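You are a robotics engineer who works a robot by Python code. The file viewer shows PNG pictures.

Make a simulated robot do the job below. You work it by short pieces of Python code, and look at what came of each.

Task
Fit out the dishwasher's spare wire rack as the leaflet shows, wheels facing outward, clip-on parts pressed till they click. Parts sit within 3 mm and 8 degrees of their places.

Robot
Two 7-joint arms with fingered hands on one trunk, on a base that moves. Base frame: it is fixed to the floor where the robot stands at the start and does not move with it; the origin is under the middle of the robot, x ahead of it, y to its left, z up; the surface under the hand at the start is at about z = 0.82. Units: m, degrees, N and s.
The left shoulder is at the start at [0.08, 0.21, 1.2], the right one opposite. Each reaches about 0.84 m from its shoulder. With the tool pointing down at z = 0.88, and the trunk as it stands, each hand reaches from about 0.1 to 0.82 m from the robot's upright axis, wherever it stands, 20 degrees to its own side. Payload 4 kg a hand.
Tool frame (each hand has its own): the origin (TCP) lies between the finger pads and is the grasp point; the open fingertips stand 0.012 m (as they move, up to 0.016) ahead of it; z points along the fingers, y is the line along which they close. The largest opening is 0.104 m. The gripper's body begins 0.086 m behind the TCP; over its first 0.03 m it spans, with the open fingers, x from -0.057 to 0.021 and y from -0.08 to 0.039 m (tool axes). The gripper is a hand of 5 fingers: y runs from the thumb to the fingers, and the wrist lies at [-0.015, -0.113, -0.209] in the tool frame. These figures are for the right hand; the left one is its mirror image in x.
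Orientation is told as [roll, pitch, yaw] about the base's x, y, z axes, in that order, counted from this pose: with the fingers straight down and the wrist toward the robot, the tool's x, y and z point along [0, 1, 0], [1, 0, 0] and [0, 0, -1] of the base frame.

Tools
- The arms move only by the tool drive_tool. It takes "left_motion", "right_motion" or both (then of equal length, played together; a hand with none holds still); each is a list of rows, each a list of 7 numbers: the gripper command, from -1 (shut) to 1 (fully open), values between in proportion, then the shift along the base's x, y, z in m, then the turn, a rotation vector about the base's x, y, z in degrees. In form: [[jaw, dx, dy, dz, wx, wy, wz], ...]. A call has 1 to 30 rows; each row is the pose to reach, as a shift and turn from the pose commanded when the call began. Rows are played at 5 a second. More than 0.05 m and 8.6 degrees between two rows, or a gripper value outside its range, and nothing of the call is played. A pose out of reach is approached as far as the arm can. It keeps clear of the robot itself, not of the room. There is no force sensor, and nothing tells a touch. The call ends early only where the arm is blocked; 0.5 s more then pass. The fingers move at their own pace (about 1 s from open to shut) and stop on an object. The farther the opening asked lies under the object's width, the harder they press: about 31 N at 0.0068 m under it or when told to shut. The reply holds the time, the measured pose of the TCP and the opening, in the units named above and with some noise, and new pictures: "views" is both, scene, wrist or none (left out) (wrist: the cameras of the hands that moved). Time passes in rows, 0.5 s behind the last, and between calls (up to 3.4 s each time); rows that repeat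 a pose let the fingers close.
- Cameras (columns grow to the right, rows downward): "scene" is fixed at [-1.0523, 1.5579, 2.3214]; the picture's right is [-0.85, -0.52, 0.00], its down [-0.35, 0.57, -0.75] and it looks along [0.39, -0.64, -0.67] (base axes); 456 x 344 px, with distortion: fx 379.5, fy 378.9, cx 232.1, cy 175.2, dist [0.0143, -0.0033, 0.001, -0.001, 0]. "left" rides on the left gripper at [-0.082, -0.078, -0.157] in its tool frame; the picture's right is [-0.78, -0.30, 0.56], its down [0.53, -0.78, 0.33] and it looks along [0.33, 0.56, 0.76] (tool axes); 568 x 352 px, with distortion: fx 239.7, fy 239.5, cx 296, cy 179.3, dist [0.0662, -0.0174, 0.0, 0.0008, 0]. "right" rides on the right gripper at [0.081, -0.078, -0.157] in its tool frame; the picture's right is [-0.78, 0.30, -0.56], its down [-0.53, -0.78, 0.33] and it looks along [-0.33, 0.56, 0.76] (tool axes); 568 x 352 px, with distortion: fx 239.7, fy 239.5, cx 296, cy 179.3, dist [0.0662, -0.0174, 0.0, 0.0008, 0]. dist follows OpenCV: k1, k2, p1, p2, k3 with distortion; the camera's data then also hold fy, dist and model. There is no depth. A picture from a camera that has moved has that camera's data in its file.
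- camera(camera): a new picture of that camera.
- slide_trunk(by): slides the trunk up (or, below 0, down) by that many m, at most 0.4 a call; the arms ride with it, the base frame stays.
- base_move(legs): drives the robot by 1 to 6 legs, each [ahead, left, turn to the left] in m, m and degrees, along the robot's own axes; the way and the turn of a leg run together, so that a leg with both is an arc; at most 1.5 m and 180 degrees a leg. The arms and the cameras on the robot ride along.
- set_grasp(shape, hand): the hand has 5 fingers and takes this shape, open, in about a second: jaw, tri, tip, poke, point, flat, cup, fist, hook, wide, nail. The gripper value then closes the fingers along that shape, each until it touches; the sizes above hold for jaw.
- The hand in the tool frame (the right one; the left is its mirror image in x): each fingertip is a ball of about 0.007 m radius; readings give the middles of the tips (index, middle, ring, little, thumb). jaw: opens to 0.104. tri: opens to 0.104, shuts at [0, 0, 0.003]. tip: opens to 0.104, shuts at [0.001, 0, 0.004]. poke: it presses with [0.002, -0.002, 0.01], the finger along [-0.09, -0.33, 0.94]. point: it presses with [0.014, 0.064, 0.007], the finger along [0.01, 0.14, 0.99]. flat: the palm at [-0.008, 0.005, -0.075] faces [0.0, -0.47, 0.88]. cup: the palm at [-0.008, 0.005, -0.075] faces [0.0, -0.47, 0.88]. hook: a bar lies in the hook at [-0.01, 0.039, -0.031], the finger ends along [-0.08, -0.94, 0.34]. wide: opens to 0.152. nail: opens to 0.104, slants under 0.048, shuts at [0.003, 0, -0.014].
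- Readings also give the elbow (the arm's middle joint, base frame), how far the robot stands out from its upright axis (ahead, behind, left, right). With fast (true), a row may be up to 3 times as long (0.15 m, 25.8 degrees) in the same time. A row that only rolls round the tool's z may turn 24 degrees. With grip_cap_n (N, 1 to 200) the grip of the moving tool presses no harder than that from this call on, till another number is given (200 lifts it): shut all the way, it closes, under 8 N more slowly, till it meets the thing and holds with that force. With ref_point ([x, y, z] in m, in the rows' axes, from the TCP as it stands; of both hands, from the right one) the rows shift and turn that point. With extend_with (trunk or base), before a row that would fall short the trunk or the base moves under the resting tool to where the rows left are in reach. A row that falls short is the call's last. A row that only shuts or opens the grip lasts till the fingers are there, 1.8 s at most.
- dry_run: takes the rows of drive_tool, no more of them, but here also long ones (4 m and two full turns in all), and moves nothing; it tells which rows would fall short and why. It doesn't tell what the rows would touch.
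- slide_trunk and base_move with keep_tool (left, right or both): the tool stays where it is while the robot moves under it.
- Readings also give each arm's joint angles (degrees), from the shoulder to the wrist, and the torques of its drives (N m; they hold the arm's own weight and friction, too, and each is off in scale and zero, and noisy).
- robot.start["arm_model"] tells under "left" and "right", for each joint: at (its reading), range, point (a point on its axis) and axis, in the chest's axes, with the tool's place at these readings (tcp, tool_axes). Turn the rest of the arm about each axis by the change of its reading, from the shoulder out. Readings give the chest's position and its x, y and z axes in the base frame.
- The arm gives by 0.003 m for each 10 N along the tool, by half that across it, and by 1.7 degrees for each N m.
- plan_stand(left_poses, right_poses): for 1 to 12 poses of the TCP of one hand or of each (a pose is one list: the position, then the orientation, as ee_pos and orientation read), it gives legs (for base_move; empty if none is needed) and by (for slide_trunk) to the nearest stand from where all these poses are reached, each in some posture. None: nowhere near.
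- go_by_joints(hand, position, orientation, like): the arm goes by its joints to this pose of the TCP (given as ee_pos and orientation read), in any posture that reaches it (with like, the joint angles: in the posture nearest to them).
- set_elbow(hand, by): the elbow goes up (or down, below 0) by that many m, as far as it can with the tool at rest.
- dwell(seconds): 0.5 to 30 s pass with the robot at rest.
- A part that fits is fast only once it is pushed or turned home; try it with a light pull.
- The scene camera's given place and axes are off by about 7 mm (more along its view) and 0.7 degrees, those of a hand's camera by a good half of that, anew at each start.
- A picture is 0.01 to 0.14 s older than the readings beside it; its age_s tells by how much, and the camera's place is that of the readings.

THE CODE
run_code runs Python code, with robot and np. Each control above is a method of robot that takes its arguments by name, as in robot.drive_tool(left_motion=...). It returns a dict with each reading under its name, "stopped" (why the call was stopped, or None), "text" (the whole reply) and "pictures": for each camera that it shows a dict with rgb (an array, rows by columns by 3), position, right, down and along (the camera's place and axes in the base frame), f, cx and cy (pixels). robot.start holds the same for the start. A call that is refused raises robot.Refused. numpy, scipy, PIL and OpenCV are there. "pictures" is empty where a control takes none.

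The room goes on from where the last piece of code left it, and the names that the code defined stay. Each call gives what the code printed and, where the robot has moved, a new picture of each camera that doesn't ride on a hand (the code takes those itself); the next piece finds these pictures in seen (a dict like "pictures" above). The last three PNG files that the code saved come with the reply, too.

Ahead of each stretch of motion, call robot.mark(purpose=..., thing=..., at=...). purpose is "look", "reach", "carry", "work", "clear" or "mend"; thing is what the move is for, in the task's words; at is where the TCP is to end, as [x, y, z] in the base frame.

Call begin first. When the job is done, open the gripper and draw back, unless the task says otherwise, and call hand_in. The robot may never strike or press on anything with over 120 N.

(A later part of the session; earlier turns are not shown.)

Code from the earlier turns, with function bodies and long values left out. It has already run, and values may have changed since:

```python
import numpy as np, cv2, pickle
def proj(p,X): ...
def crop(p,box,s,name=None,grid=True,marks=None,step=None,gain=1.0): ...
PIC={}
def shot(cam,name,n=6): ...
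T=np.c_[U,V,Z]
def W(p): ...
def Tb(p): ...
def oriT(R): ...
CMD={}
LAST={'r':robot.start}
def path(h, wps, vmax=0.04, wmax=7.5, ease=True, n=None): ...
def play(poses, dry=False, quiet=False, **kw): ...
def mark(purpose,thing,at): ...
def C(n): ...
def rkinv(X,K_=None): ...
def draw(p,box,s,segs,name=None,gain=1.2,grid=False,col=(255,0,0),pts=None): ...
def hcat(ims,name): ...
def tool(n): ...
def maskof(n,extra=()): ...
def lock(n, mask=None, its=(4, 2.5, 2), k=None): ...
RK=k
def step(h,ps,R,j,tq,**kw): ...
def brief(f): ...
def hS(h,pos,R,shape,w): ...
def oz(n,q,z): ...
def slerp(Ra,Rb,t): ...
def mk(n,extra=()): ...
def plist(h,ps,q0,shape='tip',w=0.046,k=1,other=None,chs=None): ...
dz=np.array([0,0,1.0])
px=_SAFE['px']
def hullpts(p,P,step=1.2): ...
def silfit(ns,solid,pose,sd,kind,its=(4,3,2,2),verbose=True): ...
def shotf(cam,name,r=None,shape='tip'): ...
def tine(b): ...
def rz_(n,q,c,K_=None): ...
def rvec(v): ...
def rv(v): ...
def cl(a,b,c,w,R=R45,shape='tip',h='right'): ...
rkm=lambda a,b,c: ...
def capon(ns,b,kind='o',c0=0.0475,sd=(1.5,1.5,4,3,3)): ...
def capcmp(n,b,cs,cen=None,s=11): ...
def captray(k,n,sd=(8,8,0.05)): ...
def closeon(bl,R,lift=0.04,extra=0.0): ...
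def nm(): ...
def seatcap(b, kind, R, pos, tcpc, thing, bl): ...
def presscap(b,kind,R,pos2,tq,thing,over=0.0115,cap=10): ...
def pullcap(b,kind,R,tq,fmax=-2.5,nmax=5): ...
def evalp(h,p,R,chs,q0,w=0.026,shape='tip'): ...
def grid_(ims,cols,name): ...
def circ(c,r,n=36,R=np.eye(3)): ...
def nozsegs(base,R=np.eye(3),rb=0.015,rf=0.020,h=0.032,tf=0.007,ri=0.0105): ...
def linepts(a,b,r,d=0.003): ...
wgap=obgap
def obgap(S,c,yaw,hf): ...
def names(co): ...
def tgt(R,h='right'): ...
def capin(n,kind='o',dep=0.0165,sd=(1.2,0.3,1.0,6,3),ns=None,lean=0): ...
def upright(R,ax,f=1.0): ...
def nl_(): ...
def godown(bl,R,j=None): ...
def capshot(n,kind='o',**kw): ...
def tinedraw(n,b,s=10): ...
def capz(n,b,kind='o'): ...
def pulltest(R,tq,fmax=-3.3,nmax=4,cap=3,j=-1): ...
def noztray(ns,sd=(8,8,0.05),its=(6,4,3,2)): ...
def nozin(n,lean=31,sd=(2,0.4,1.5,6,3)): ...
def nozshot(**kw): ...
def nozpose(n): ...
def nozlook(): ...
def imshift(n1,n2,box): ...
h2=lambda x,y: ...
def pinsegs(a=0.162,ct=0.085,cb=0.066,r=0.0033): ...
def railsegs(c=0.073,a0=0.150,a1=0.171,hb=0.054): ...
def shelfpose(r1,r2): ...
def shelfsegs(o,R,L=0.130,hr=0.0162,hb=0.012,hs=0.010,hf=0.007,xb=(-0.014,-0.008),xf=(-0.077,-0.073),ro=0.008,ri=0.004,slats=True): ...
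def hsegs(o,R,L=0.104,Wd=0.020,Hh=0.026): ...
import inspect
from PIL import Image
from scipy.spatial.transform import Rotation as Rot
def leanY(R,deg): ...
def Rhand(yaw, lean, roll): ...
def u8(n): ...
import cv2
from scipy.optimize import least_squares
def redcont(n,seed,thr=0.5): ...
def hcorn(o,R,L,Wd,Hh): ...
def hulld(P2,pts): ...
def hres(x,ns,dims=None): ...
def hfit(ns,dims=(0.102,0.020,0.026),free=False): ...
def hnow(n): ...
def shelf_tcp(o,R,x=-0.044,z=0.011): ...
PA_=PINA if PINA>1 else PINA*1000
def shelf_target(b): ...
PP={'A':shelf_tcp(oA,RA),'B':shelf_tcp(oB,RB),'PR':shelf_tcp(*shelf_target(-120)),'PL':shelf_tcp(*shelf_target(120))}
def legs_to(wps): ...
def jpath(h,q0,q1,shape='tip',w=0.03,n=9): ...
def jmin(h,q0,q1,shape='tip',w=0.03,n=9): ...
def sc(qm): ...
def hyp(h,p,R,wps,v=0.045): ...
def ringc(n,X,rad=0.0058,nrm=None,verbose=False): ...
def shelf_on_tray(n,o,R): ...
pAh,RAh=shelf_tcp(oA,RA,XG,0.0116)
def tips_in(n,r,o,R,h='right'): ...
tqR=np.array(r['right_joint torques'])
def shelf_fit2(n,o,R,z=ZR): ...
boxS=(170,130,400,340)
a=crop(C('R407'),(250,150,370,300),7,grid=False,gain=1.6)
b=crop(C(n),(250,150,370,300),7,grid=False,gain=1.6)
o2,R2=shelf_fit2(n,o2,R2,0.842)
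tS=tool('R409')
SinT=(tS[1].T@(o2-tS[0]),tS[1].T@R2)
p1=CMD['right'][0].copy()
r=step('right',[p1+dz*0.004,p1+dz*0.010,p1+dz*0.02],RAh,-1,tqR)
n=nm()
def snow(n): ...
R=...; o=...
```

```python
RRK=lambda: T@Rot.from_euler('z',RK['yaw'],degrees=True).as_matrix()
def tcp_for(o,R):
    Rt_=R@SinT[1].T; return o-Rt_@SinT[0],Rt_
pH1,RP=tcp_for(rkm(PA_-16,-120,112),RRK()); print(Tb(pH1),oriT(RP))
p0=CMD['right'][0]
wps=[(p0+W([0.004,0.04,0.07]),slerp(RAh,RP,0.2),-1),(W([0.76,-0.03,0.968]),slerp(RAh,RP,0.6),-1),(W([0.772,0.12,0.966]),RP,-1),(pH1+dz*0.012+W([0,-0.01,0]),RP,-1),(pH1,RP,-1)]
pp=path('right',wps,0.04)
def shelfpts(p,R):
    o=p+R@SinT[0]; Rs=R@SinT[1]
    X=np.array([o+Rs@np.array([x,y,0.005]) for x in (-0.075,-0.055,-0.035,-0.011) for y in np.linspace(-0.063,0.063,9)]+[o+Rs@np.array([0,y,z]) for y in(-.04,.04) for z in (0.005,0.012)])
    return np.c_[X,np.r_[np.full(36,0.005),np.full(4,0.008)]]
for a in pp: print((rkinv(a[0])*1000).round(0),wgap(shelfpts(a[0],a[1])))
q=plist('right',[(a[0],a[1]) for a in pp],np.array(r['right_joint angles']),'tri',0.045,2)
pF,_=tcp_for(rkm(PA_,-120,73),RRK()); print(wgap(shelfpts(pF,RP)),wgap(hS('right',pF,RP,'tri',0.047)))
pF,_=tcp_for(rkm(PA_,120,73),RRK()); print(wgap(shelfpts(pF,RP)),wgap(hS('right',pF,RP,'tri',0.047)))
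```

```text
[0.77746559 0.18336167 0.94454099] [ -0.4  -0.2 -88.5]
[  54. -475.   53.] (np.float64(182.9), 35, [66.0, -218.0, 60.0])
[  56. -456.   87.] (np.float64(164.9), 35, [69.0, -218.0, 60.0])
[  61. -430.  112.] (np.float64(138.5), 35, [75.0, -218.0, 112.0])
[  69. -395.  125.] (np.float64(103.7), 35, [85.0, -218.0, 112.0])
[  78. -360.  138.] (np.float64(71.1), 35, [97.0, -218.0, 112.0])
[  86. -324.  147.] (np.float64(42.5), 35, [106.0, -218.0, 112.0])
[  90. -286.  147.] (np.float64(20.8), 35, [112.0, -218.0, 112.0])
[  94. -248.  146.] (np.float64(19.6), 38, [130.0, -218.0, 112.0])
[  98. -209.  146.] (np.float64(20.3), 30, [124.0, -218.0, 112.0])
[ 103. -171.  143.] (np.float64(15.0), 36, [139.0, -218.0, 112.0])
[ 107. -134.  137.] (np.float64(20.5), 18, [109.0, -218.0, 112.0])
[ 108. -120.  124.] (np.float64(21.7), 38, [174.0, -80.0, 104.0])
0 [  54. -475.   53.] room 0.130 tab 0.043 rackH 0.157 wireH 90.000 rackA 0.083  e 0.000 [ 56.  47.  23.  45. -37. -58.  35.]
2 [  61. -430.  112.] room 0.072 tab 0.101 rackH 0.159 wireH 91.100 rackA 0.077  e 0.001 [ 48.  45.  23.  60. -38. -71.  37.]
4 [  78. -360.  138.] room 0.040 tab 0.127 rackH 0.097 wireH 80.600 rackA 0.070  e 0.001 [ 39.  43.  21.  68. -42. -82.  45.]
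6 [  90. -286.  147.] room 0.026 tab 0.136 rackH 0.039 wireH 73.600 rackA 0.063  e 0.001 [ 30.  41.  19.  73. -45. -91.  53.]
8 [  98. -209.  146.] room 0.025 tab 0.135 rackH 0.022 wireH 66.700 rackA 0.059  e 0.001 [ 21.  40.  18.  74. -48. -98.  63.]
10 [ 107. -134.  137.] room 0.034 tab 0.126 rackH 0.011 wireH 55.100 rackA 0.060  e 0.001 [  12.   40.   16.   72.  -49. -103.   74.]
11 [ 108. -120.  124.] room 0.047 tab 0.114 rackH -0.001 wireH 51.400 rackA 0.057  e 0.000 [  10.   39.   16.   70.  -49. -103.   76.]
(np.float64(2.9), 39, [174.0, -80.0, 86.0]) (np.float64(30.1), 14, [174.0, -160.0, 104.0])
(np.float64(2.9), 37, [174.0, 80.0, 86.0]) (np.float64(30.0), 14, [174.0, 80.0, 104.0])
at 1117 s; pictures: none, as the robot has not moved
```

```python
wps=[(p0+W([0.004,0.04,0.07]),slerp(RAh,RP,0.2),-1),(W([0.755,-0.03,0.964]),slerp(RAh,RP,0.6),-1),(W([0.772,0.13,0.964]),RP,-1),(pH1+dz*0.012+W([0,-0.006,0]),RP,-1),(pH1,RP,-1)]
pp=path('right',wps,0.04)
r=play({'right':pp}); LAST['r']=r
n=nm(); shot('right',n); print(n)
Image.fromarray(u8(n)).resize((1704,1056),Image.LANCZOS).save('a.png')
brief(mk); brief(lock)
```

```text
t 1120.8 stopped None base [0.0034, 0.4464, 43.9] chest [0.0065, 0.4495, 1.2877]
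  right uvz [0.7781 0.1809 0.9442] ori [ -0.7  -0.1 -88.6] err [ 0.7 -2.4 -0.3] [ 0.1  0.3 -0.1] w 0.041 elb [0.481 0.31  1.041] 
    q [10.9, 39.1, 16.3, 70.5, -48.8, -102.5, 75.4] tq [0.75, 14.07, -2.81, 3.5, -1.05, 0.05, 0.18]
R411
mk : maskof n, extra call2 copy|self call0 =>m; PIC n [] 'cam' [] 'right' bool(==) pop_jump 1 m 180 275 build_sl 255 330 build_sl build_tu =>; m RET 1 m 180 290 build_sl 260 335 build_sl build_tu =>; m RET

lock : k copy to_bool pop_jump RK =>k; DP get|self n np zeros|self 6 call1 call2 copy|self call0 =>d; MOUNT PIC n [] 'cam' [] [] =>m; rackpts k call1 =>X; its get_iter for_iter =>sr; ridges adj PIC n [] m d call3 k, sr mask call4 =>r; r None None build_sl 0 build_tu [] astype|self int call1 =>ii; 0.3 max 1 np sqrt|self len r call1 80 / call1 call2 * =>sg; X ii m n r sg build_tu <code object f at 0x55a0a make_fun set_func =>f; least_squares f, d call2 =>s, s; x =>d; jump_bac d DP n =>; print 'lock' n len r call1 'med' np median|self np abs|self s fun None -6 binary_s sg * call1 call1 round|self 2 call1 d None 3 binary_s T @ round|self 1 call1 d 3 None binary_s round|self 2 call1 call7 return_c
at 1121 s; pictures: scene, a.png
```

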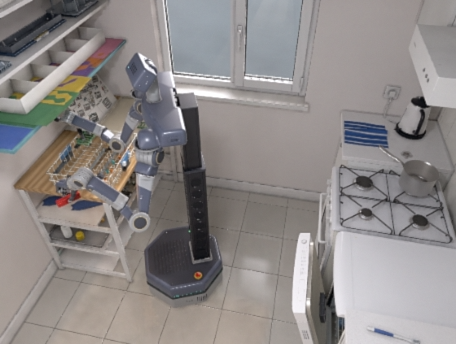

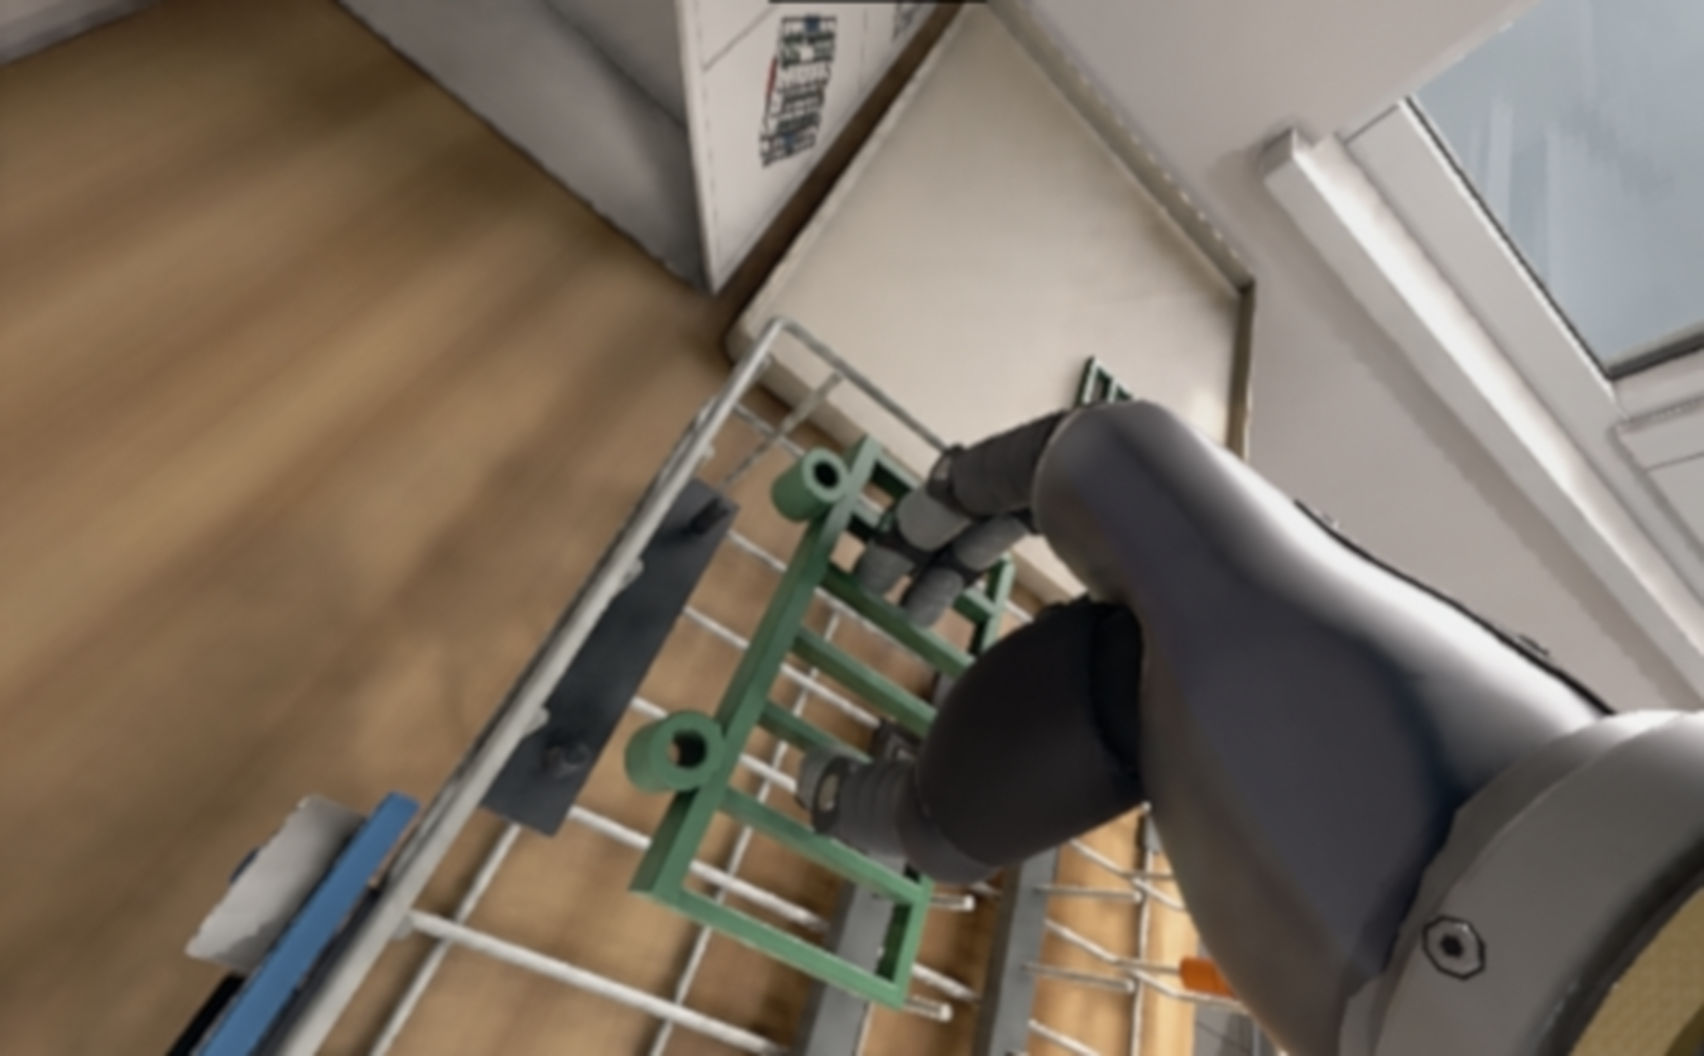

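```python
def gmask(n):
    im=PIC[n]['rgb'].astype(np.float32); g=(im[...,1]-0.5*(im[...,0]+im[...,2]))>9
    return cv2.dilate(g.astype(np.uint8),np.ones((5,5),np.uint8))
def mkg(n):
    m=mk(n).copy(); m[gmask(n)>0]=1; return m
print(mk(n).dtype,mk(n).mean())
print('unlocked ring pos',[(rkinv(snow(n)[0]+snow(n)[1]@np.array([0,s*0.04,0]))*1000).round(1) for s in (1,-1)])
lock('R404',mk('R404'),its=(6,4,3,2,2)); lock(n,mkg(n),its=(6,4,3,2,2))
o,R=snow(n)
print('locked ring pos',[(rkinv(o+R@np.array([0,s*0.04,0]))*1000).round(1) for s in (1,-1)])
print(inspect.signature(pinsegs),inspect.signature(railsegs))
im=draw(C(n),(150,130,310,290),9,list(pinsegs())+list(railsegs())+list(shelfsegs(o,R)),'a.png',col=(255,0,0),gain=2.0)
im=draw(C('R404'),(0,40,200,150),9,list(pinsegs())+list(railsegs()),'b.png',col=(255,0,0),gain=1.6)
```

```text
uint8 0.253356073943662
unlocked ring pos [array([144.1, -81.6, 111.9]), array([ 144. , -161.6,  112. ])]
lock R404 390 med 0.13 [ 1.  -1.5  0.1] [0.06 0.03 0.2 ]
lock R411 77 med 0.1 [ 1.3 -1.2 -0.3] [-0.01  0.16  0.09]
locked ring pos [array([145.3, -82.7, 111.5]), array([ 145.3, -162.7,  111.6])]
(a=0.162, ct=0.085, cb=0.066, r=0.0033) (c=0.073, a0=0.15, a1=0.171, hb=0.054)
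at 1121 s; pictures: a.png, b.png
```

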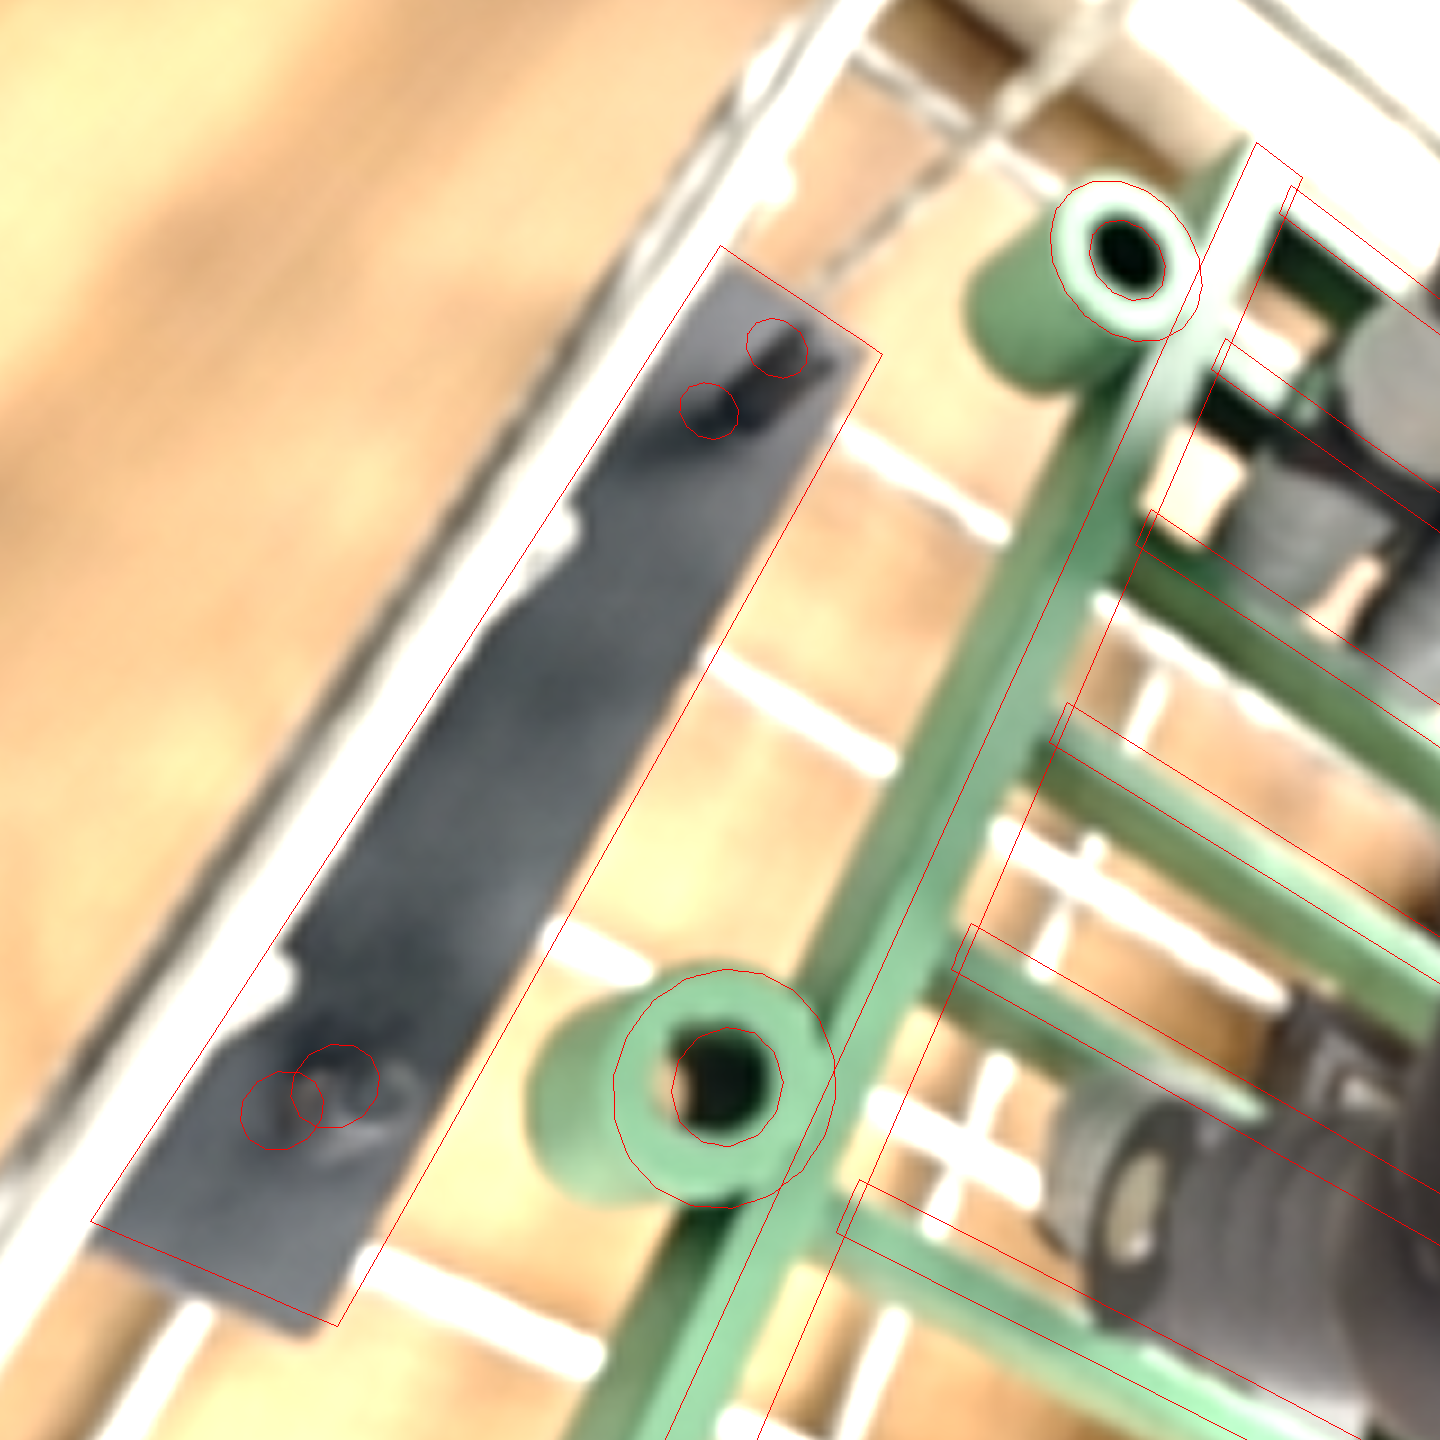

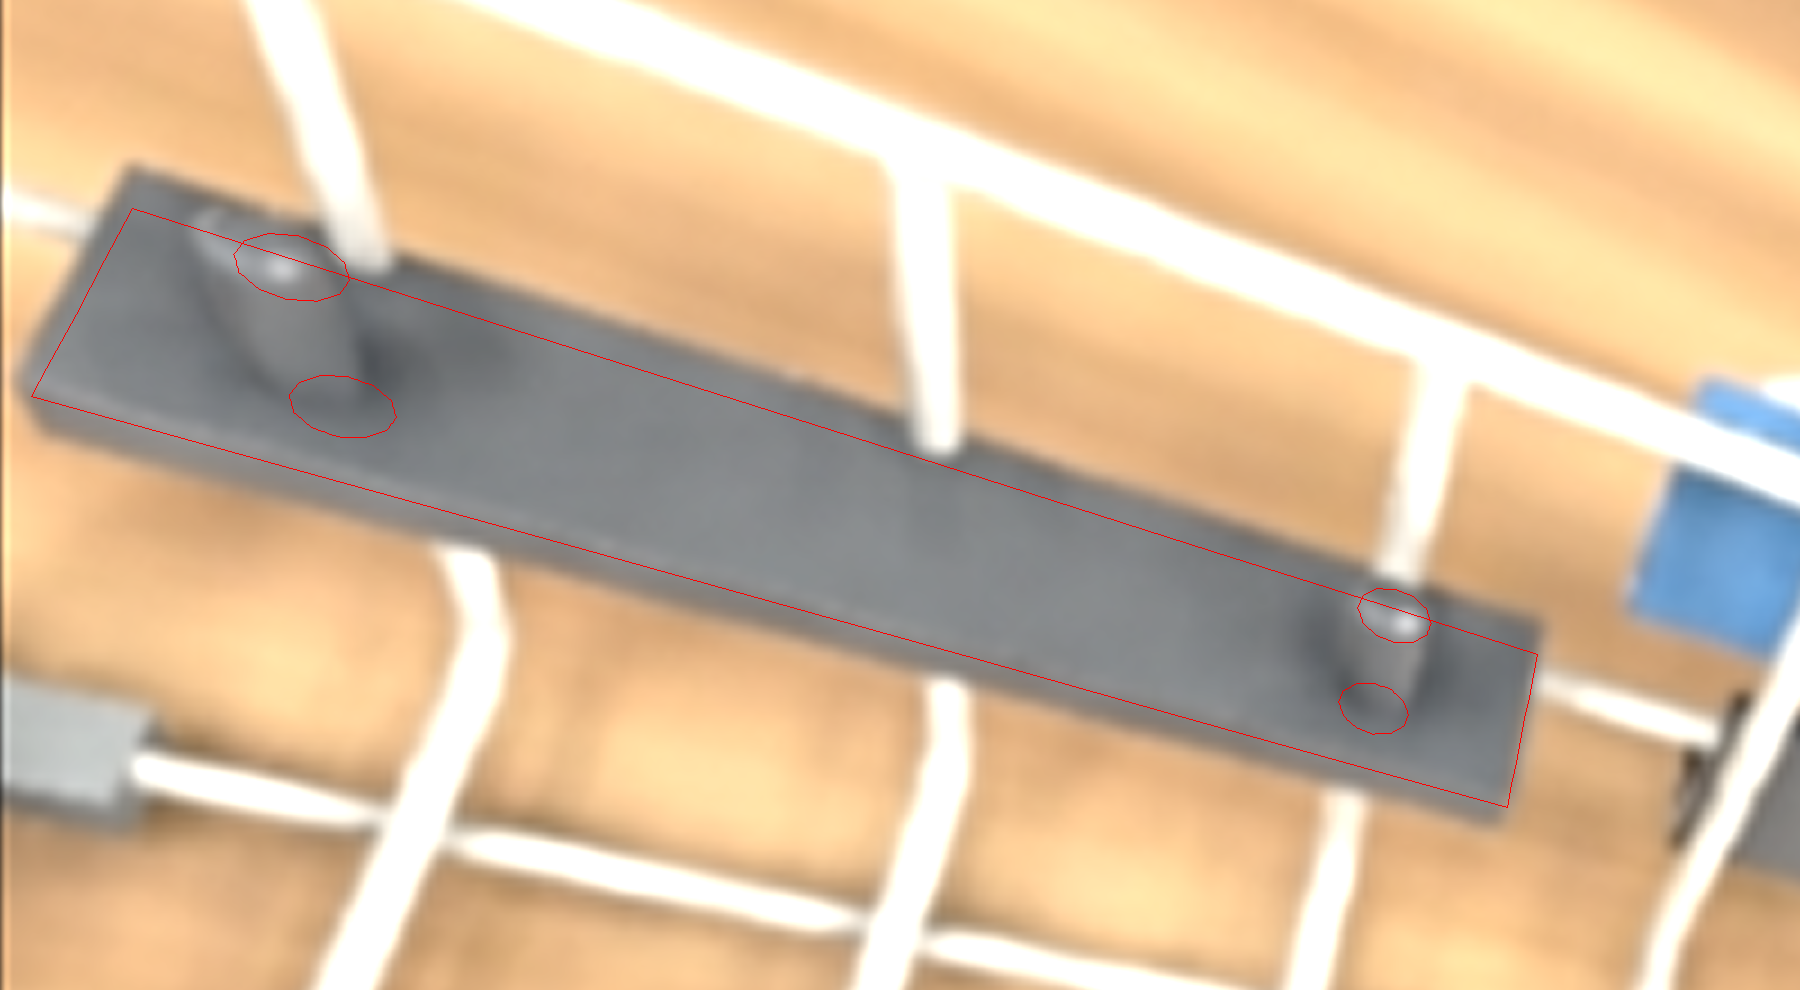

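```python
from scipy.ndimage import map_coordinates
def shelf_edges():
    P=[];D=[]
    def seg(a,b,st=0.003):
        a=np.array(a)/1000;b=np.array(b)/1000;L=np.linalg.norm(b-a);k=max(1,int(L/st))
        for i in range(k): P.append(a+(b-a)*(i+0.5)/k); D.append((b-a)/L)
    for s in (1,-1):
        for rr,m in ((4,14),(8,22)):
            for t in np.linspace(0,2*np.pi,m,endpoint=False):
                P.append(np.array([rr*np.cos(t),s*40+rr*np.sin(t),16])/1000); D.append(np.array([-np.sin(t),np.cos(t),0]))
        for t in np.linspace(-1.3,1.9,10):
            P.append(np.array([8*np.cos(t),s*40+8*np.sin(t),0])/1000); D.append(np.array([-np.sin(t),np.cos(t),0]))
    seg((-14,-63,12),(-14,63,12)); seg((-8,-30,0),(-8,30,0)); seg((-8,50,0),(-8,64,0)); seg((-8,-30,12),(-8,30,12))
    seg((-77,45,7),(-77,64,7)); seg((-77,-64,7),(-77,-25,7)); seg((-73,45,0),(-73,60,0))
    for k in range(-3,4):
        seg((-17,21*k-2,9.5),(-71,21*k-2,9.5)); seg((-20,21*k+2,0),(-71,21*k+2,0))
    return np.array(P),np.array(D)
SE_P,SE_D=shelf_edges()
def edge_off(n,o,R,sr=2.0,PD=None):
    EP,ED=PD if PD is not None else (SE_P,SE_D)
    c=C(n); X=o+EP@R.T; q=proj(c,X); t=proj(c,X+ED@R.T*0.001)-q; t/=np.linalg.norm(t,axis=1)[:,None]; nr=np.c_[-t[:,1],t[:,0]]
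    im=np.sqrt(np.clip(PIC[n]['rgb'].astype(np.float64),0,255)+4); ss=np.arange(-sr-0.5,sr+0.51,0.125)
    pr=np.zeros((len(q),len(ss),3))
    for tt in (-0.7,0,0.7):
        pts=q[:,None,:]+nr[:,None,:]*ss[None,:,None]+t[:,None,:]*tt
        for ch in range(3): pr[...,ch]+=map_coordinates(im[...,ch],[pts[...,1],pts[...,0]],order=3,mode='nearest')/3
    g=np.linalg.norm(pr[:,8:]-pr[:,:-8],axis=2); sc_=ss[4:-4]; i=g.argmax(1)
    ok=(i>0)&(i<len(sc_)-1)&(g.max(1)>1.2)
    return q+nr*sc_[i][:,None],nr,sc_[i],ok,g.max(1)
def shelf_track(n,o,R,ref,prior=(1.5,3),its=(2,1.5,1.2),hand=True):
    """ref=(offsets,ok) from a picture of known pose"""
    hm=maskof(n,()) if hand else None
    x=np.zeros(6)
    def pose(x): 
        Rn=R@Rot.from_rotvec(np.radians(x[3:])).as_matrix(); c0=np.array([-0.036,0,0.008])
        return o+R@(c0+x[:3]/1000)-Rn@c0,Rn
    for sr in its:
        e,nr,off,ok,g=edge_off(n,*pose(x),sr=sr); ok=ok&ref[1]
        ii=np.clip(e.round().astype(int),0,[567,351])
        if hand: ok&=(hm[ii[:,1],ii[:,0]]==0)
        def fr(x):
            o_,R_=pose(x); q=proj(C(n),o_+SE_P[ok]@R_.T)
            return np.r_[(((e[ok]-q)*nr[ok]).sum(1)-ref[0][ok])/0.3,x[:3]/prior[0],x[3:]/prior[1]]
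        s=least_squares(fr,x,loss='cauchy',f_scale=1.0); x=s.x
    print('track',n,ok.sum(),'med %.2f'%(np.median(np.abs(s.fun[:-6]))*0.3),x.round(2))
    return pose(x)
e,nr,off,ok,g=edge_off('R409',*snow('R409')); e2,nr2,off2,ok2,g2=edge_off('R410',*snow('R410'))
REF=(off,ok&(np.abs(off)<1.6)); print(ok.sum(),len(ok),np.median(np.abs(off[ok])))
REF0=(off*0,np.ones(len(off),bool))
for k in ('R409','R410','R411'):
    for rf in (REF,REF0):
        o,R=shelf_track(k,*snow(k),rf)
        if k=='R411': print([(rkinv(o+R@np.array([0,s*0.04,0]))*1000).round(1) for s in (1,-1)])
PS=lambda: list(pinsegs(0.1603,0.0865,0.073,0.003))
a=draw(C(n),(170,235,210,270),22,PS(),col=(255,0,0),gain=2.6); b=draw(C(n),(215,155,255,190),22,PS(),col=(255,0,0),gain=2.6)
a2=draw(C('R404'),(10,55,50,90),22,PS(),col=(255,0,0),gain=2.0); b2=draw(C('R404'),(135,95,175,130),22,PS(),col=(255,0,0),gain=2.0)
grid_([a,b,a2,b2],2,'a.png')
```

```text
217 433 0.625
track R409 97 med 0.06 [ 0.02  0.02  0.02  0.02 -0.09  0.01]
track R409 122 med 0.31 [ 0.39 -0.59 -3.16 -0.25 -3.7   0.01]
track R410 58 med 0.13 [ 0.24  0.3  -0.3   0.26 -0.76  0.12]
track R410 83 med 0.17 [ 0.02 -2.16 -5.41 -2.75 -4.05  1.29]
track R411 65 med 0.18 [ 0.67  0.22 -0.45 -0.29 -0.82 -0.56]
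[array([146.4, -82.9, 111.4]), array([ 145.7, -162.9,  111.8])]
track R411 119 med 0.35 [ 1.96  0.78 -1.09  0.11 -4.03 -0.72]
[array([148.2, -82.4, 113.1]), array([ 147.2, -162.4,  112.9])]
at 1121 s; pictures: a.png
```

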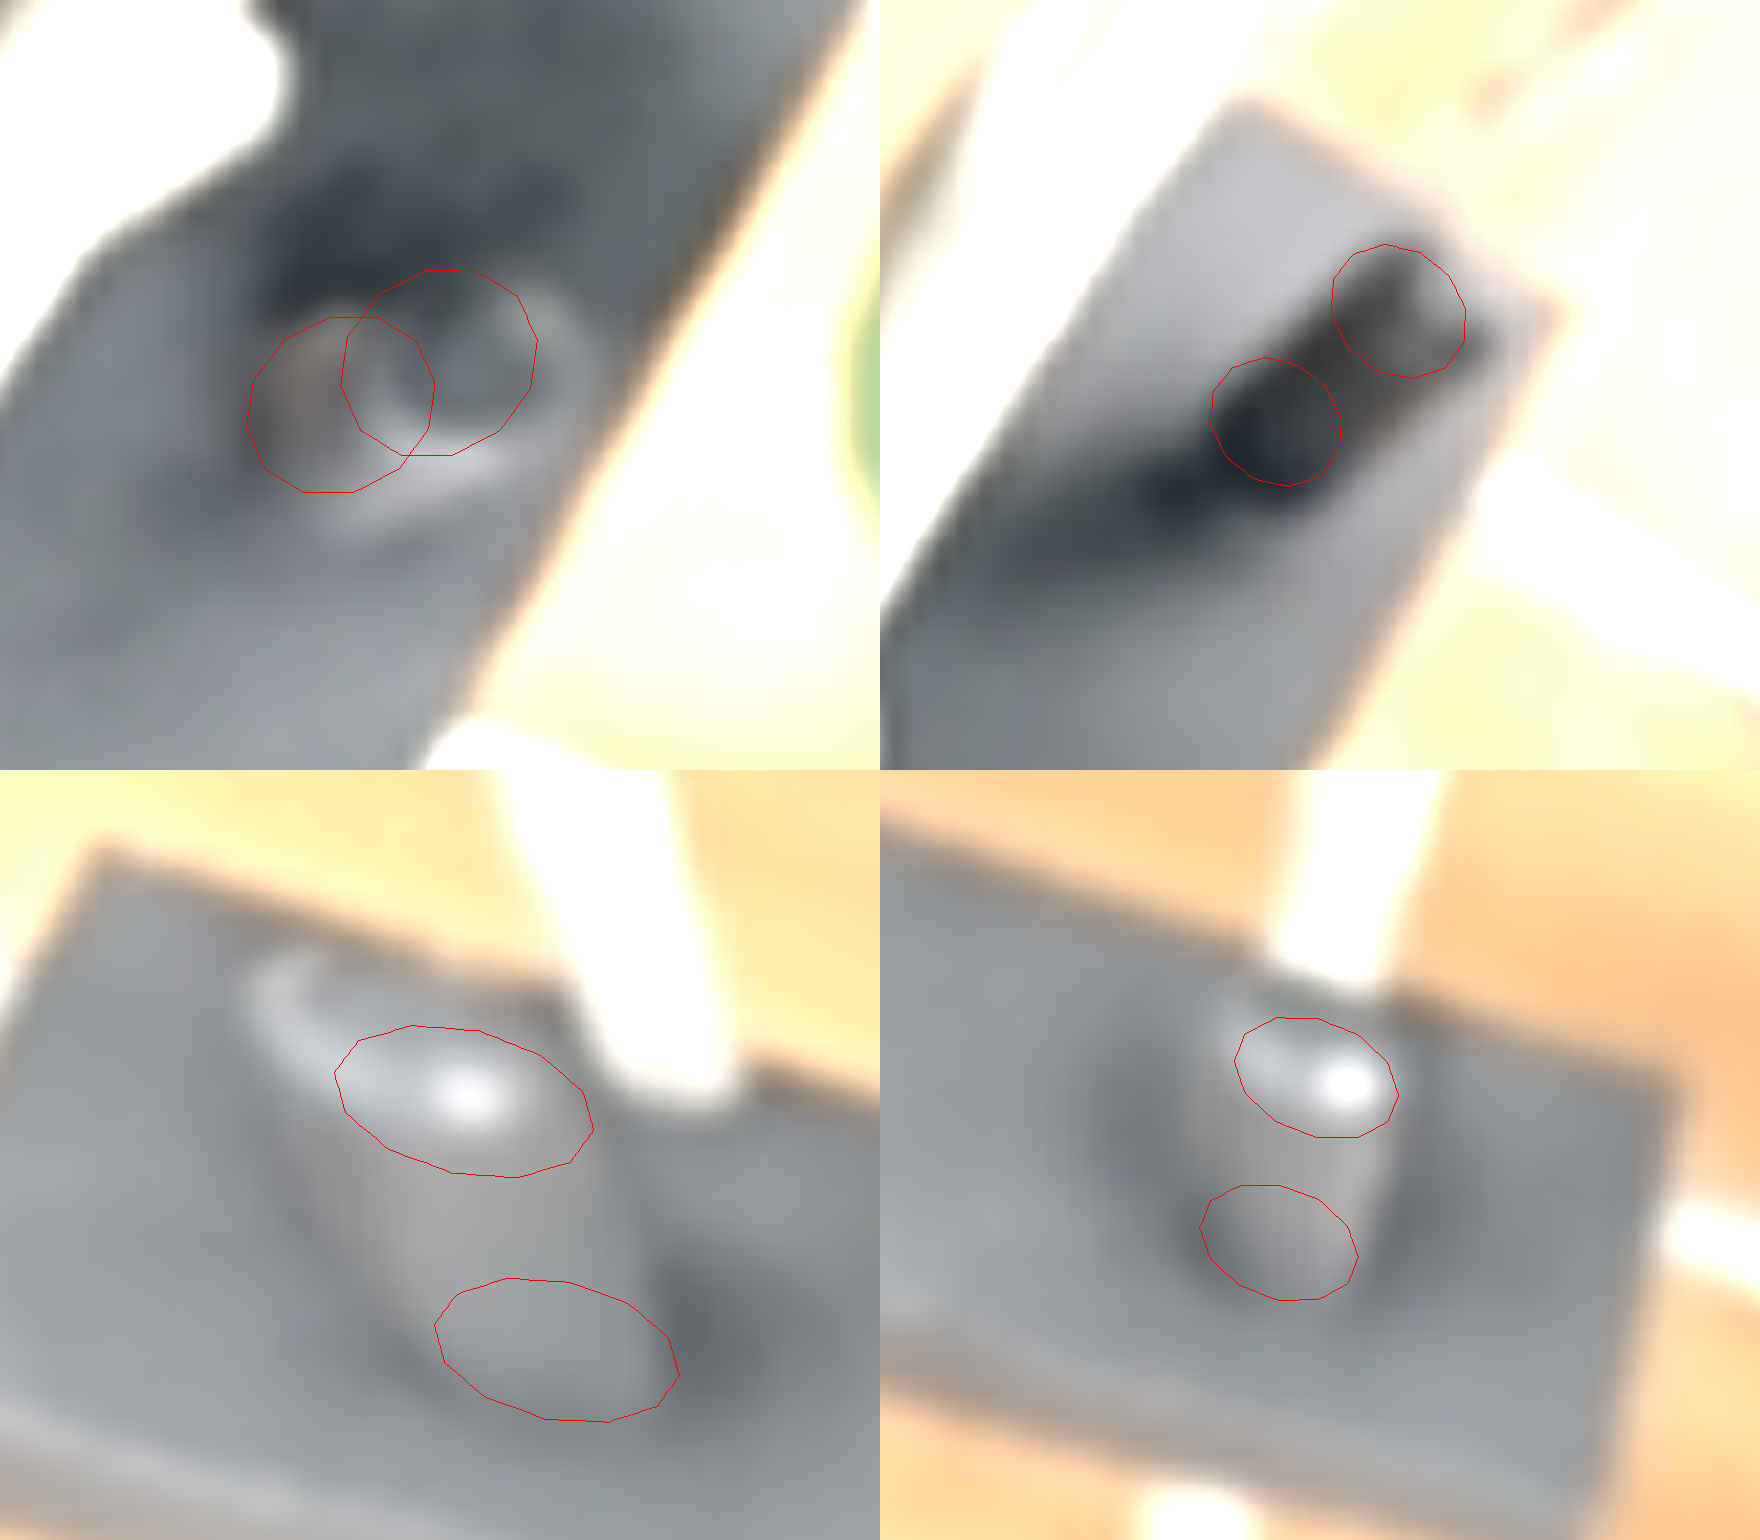

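```python
brief(px)
obs={('R411',-80):(170+478/22-.5,235+388/22-.5),('R411',-160):(215+538/22-.5,155+318/22-.5),('R404',160):(10+410/22-.5,55+290/22-.5),('R404',80):(135+420/22-.5,95+302/22-.5)}
for ct in (84,86,88,90):
    print(ct,[(k[1],(rkinv(oz(k[0],np.array(q),RK['z']+ct/1000))*1000).round(1)[:2].tolist()) for k,q in obs.items()])
obsb={('R411',-80):(170+345/22-.5,235+420/22-.5),('R411',-160):(215+405/22-.5,155+440/22-.5),('R404',160):(10+525/22-.5,55+555/22-.5),('R404',80):(135+390/22-.5,95+470/22-.5)}
for ct in (72,73,74,75):
    print(ct,[(k[1],(rkinv(oz(k[0],np.array(q),RK['z']+ct/1000))*1000).round(1)[:2].tolist()) for k,q in obsb.items()])
# rail corners
cor={('R411','far front'):(150+868/9-.5,130+352/9-.5),('R411','near front'):(150+312/9-.5,130+1340/9-.5),('R404','left front'):(0+18/9-.5,40+385/9-.5),('R404','right front'):(1507/9-.5,40+800/9-.5),('R404','left rear'):(130/9-.5,40+160/9-.5),('R404','right rear'):(1545/9-.5,40+625/9-.5)}
for ct in (70,73,75):
    print(ct,[(k[1],(rkinv(oz(k[0],np.array(q),RK['z']+ct/1000))*1000).round(1)[:2].tolist()) for k,q in cor.items()])
```

```text
px : pts get_iter x y swap build_li swap get_iter for_iter unpack_s =>x, y; o 0 [] x, s / + 0.5 - o 1 [] y, s / + 0.5 - build_tu list_app jump_bac swap =>y; =>x; RET swap swap =>y; =>x; reraise

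84 [(-80, [177.6, -369.7]), (-160, [151.0, -446.7]), (160, [262.9, -142.4]), (80, [234.7, -219.2])]
86 [(-80, [178.0, -369.5]), (-160, [151.7, -445.7]), (160, [261.4, -142.7]), (80, [233.4, -218.8])]
88 [(-80, [178.5, -369.2]), (-160, [152.5, -444.7]), (160, [259.9, -142.9]), (80, [232.2, -218.3])]
90 [(-80, [178.9, -369.0]), (-160, [153.2, -443.7]), (160, [258.4, -143.1]), (80, [230.9, -217.9])]
72 [(-80, [179.1, -369.7]), (-160, [152.0, -445.2]), (160, [261.2, -143.0]), (80, [233.6, -219.1])]
73 [(-80, [179.3, -369.6]), (-160, [152.3, -444.8]), (160, [260.5, -143.1]), (80, [233.0, -218.9])]
74 [(-80, [179.5, -369.5]), (-160, [152.6, -444.3]), (160, [259.8, -143.2]), (80, [232.4, -218.7])]
75 [(-80, [179.7, -369.4]), (-160, [152.9, -443.8]), (160, [259.1, -143.3]), (80, [231.8, -218.5])]
70 [('far front', [138.9, -456.6]), ('near front', [175.5, -352.5]), ('left front', [257.6, -126.1]), ('right front', [221.1, -229.9]), ('left rear', [281.8, -134.1]), ('right rear', [244.2, -238.5])]
73 [('far front', [140.1, -455.0]), ('near front', [176.2, -352.4]), ('left front', [255.6, -126.6]), ('right front', [219.4, -229.2]), ('left rear', [279.4, -134.5]), ('right rear', [242.3, -237.6])]
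75 [('far front', [140.8, -453.9]), ('near front', [176.6, -352.4]), ('left front', [254.2, -126.9]), ('right front', [218.3, -228.7]), ('left rear', [277.8, -134.7]), ('right rear', [241.0, -237.1])]
at 1121 s; pictures: none, as the robot has not moved
```

```python
def ozr(n,q,c): return (rkinv(W(oz(n,np.array(q),RK['z']+c/1000)))*1000).round(1)
for ct in (84,86,88,90): print(ct,[(k[1],ozr(k[0],q,ct)[:2].tolist()) for k,q in obs.items()])
for ct in (72,73,74,75): print(ct,[(k[1],ozr(k[0],q,ct)[:2].tolist()) for k,q in obsb.items()])
for ct in (70,73,75): print(ct,[(k[1],ozr(k[0],q,ct)[:2].tolist()) for k,q in cor.items()])
```

```text
84 [(-80, [158.4, -80.3]), (-160, [159.1, -161.7]), (160, [163.0, 162.4]), (80, [162.0, 80.6])]
86 [(-80, [158.7, -79.9]), (-160, [159.4, -160.5]), (160, [161.6, 161.7]), (80, [160.7, 80.6])]
88 [(-80, [159.1, -79.5]), (-160, [159.7, -159.3]), (160, [160.2, 161.0]), (80, [159.3, 80.6])]
90 [(-80, [159.4, -79.1]), (-160, [160.1, -158.1]), (160, [158.9, 160.3]), (80, [158.0, 80.6])]
72 [(-80, [159.8, -79.8]), (-160, [159.4, -160.0]), (160, [161.6, 161.3]), (80, [160.9, 80.4])]
73 [(-80, [159.9, -79.6]), (-160, [159.6, -159.5]), (160, [160.9, 161.0]), (80, [160.3, 80.4])]
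74 [(-80, [160.1, -79.4]), (-160, [159.7, -158.9]), (160, [160.3, 160.7]), (80, [159.6, 80.4])]
75 [(-80, [160.2, -79.3]), (-160, [159.9, -158.4]), (160, [159.7, 160.3]), (80, [159.0, 80.4])]
70 [('far front', [150.9, -175.1]), ('near front', [150.7, -64.7]), ('left front', [152.5, 176.1]), ('right front', [152.7, 66.0]), ('left rear', [177.9, 176.6]), ('right rear', [177.4, 65.6])]
73 [('far front', [151.5, -173.2]), ('near front', [151.3, -64.4]), ('left front', [150.7, 175.0]), ('right front', [150.9, 66.2]), ('left rear', [175.8, 175.5]), ('right rear', [175.3, 65.8])]
75 [('far front', [151.9, -171.9]), ('near front', [151.7, -64.2]), ('left front', [149.5, 174.2]), ('right front', [149.7, 66.3]), ('left rear', [174.4, 174.7]), ('right rear', [173.9, 65.9])]
at 1121 s; pictures: none, as the robot has not moved
```

```python
TP=np.array([[159.6,-79.9],[159.6,-159.9]])
def ringstate(n,upd=True,its=(5,3,2,2)):
    global SinT
    lock(n,mkg(n),its=its)
    o,R=shelf_track(n,*snow(n),REF)
    if upd:
        t=tool(n); SinT=(t[1].T@(o-t[0]),t[1].T@R)
    P=np.array([rkinv(o+R@np.array([0,s*0.04,0]))*1000 for s in (1,-1)])
    e=Rot.from_matrix(RRK().T@R).as_rotvec(degrees=True)
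    print('rings',P.round(1).tolist(),'rot',e.round(2)); return P,e
def corr(P,e,c,rot=(0,0,1)):
    """command that puts ring bottoms over TP at height c"""
    p,R=CMD['right'][0],CMD['right'][1]
    dR=Rot.from_rotvec(RRK()@(-e*np.array(rot)),degrees=True).as_matrix()
    m=p+R@SinT[0]; d=np.r_[TP.mean(0)-P[:,:2].mean(0),c-P[:,2].mean()]/1000
    Rn=dR@R; return m+RRK()@d-Rn@SinT[0],Rn
P,e=ringstate(n)
tqR=np.array(r['right_joint torques'])
p1,RP=corr(P,e,95,(1,1,1)); print(oriT(RP))
p0=CMD['right'][0]
r=step('right',[p0+(p1-p0)*np.array([0.6,0.6,0.3]),p1+dz*0.004,p1],RP,-1,tqR)
n=nm(); shot('right',n); print(n)
P,e=ringstate(n)
im=draw(C(n),(180,130,310,290),9,PS()+list(shelfsegs(*snow(n))),'a.png',col=(255,0,0),gain=1.8)
```

```text
lock R411 77 med 0.1 [ 1.3 -1.2 -0.3] [-0.01  0.16  0.09]
track R411 65 med 0.18 [ 0.67  0.22 -0.45 -0.29 -0.82 -0.56]
rings [[146.4, -82.9, 111.4], [145.7, -162.9, 111.8]] rot [-0.32 -0.5  -0.54]
[ -0.9   0.1 -87.9]
cmd [ 121.9 -117.6  107.8] act [ 124.  -118.4  107.3] F [-0.  -0.4 -1. ] w 0.041 0.0129 None
R412
lock R412 59 med 0.18 [-0.2 -1.5 -2.1] [-0.06  0.28  0.14]
track R412 69 med 0.19 [ 0.49  1.1   0.99  1.17 -0.74 -0.37]
rings [[161.2, -78.6, 94.6], [160.7, -158.6, 93.5]] rot [ 0.83 -0.7  -0.36]
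at 1122 s; pictures: scene, a.png
```

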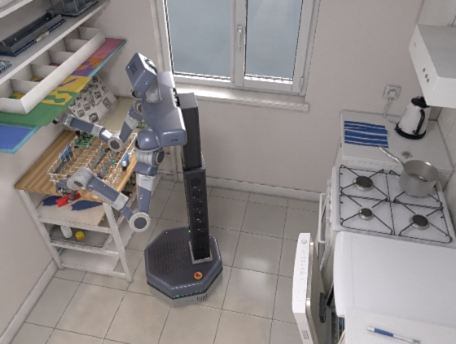

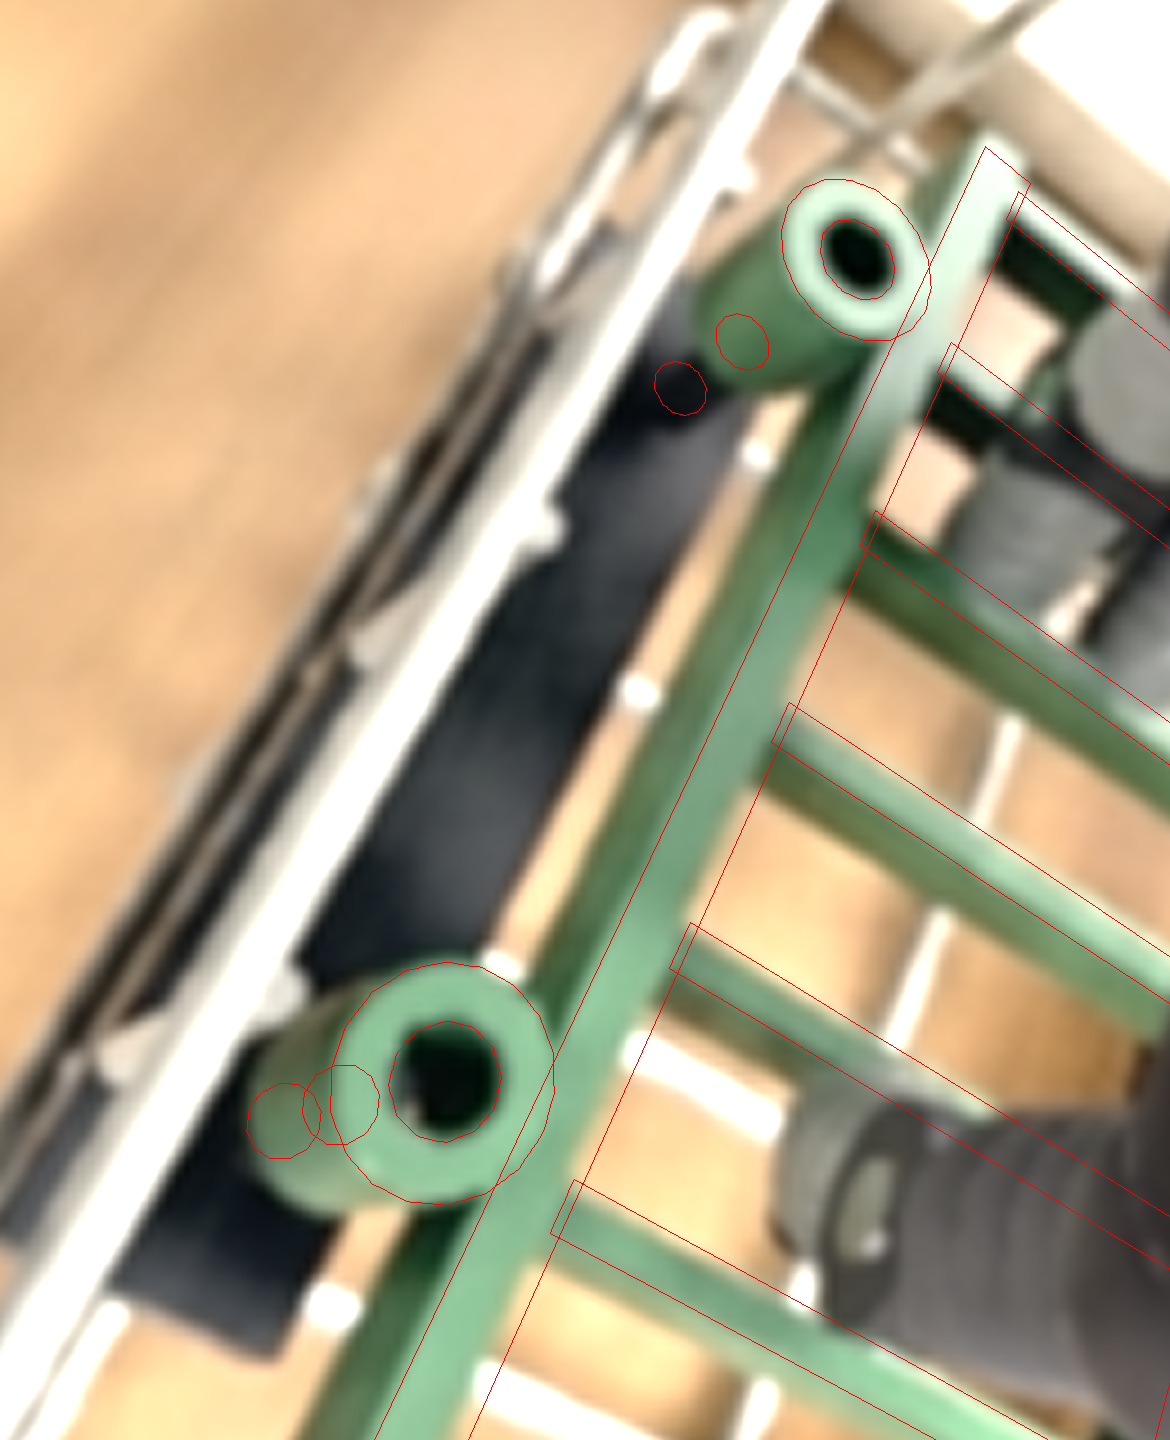

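```python
p1,RP=corr(P,e,88.5,(0,0,1))
r=step('right',[p1+dz*0.004,p1+dz*0.002,p1],RP,-1,tqR)
n=nm(); shot('right',n); print(n)
P,e=ringstate(n,False)
im=draw(C(n),(180,130,310,290),9,PS()+list(shelfsegs(*snow(n))),'a.png',col=(255,0,0),gain=1.8)
```

```text
cmd [ 120.6 -119.2  102.3] act [ 121.2 -120.1  103.3] F [0.  0.1 0.8] w 0.041 0.0129 None
R413
lock R413 61 med 0.2 [ 1.2 -0.9 -3.5] [-0.04  0.19  0.2 ]
track R413 66 med 0.18 [ 0.02  0.53  1.21  0.75 -2.31  0.4 ]
rings [[159.5, -78.5, 92.4], [160.3, -158.5, 90.4]] rot [ 1.46 -3.05  0.57]
at 1123 s; pictures: scene, a.png
```

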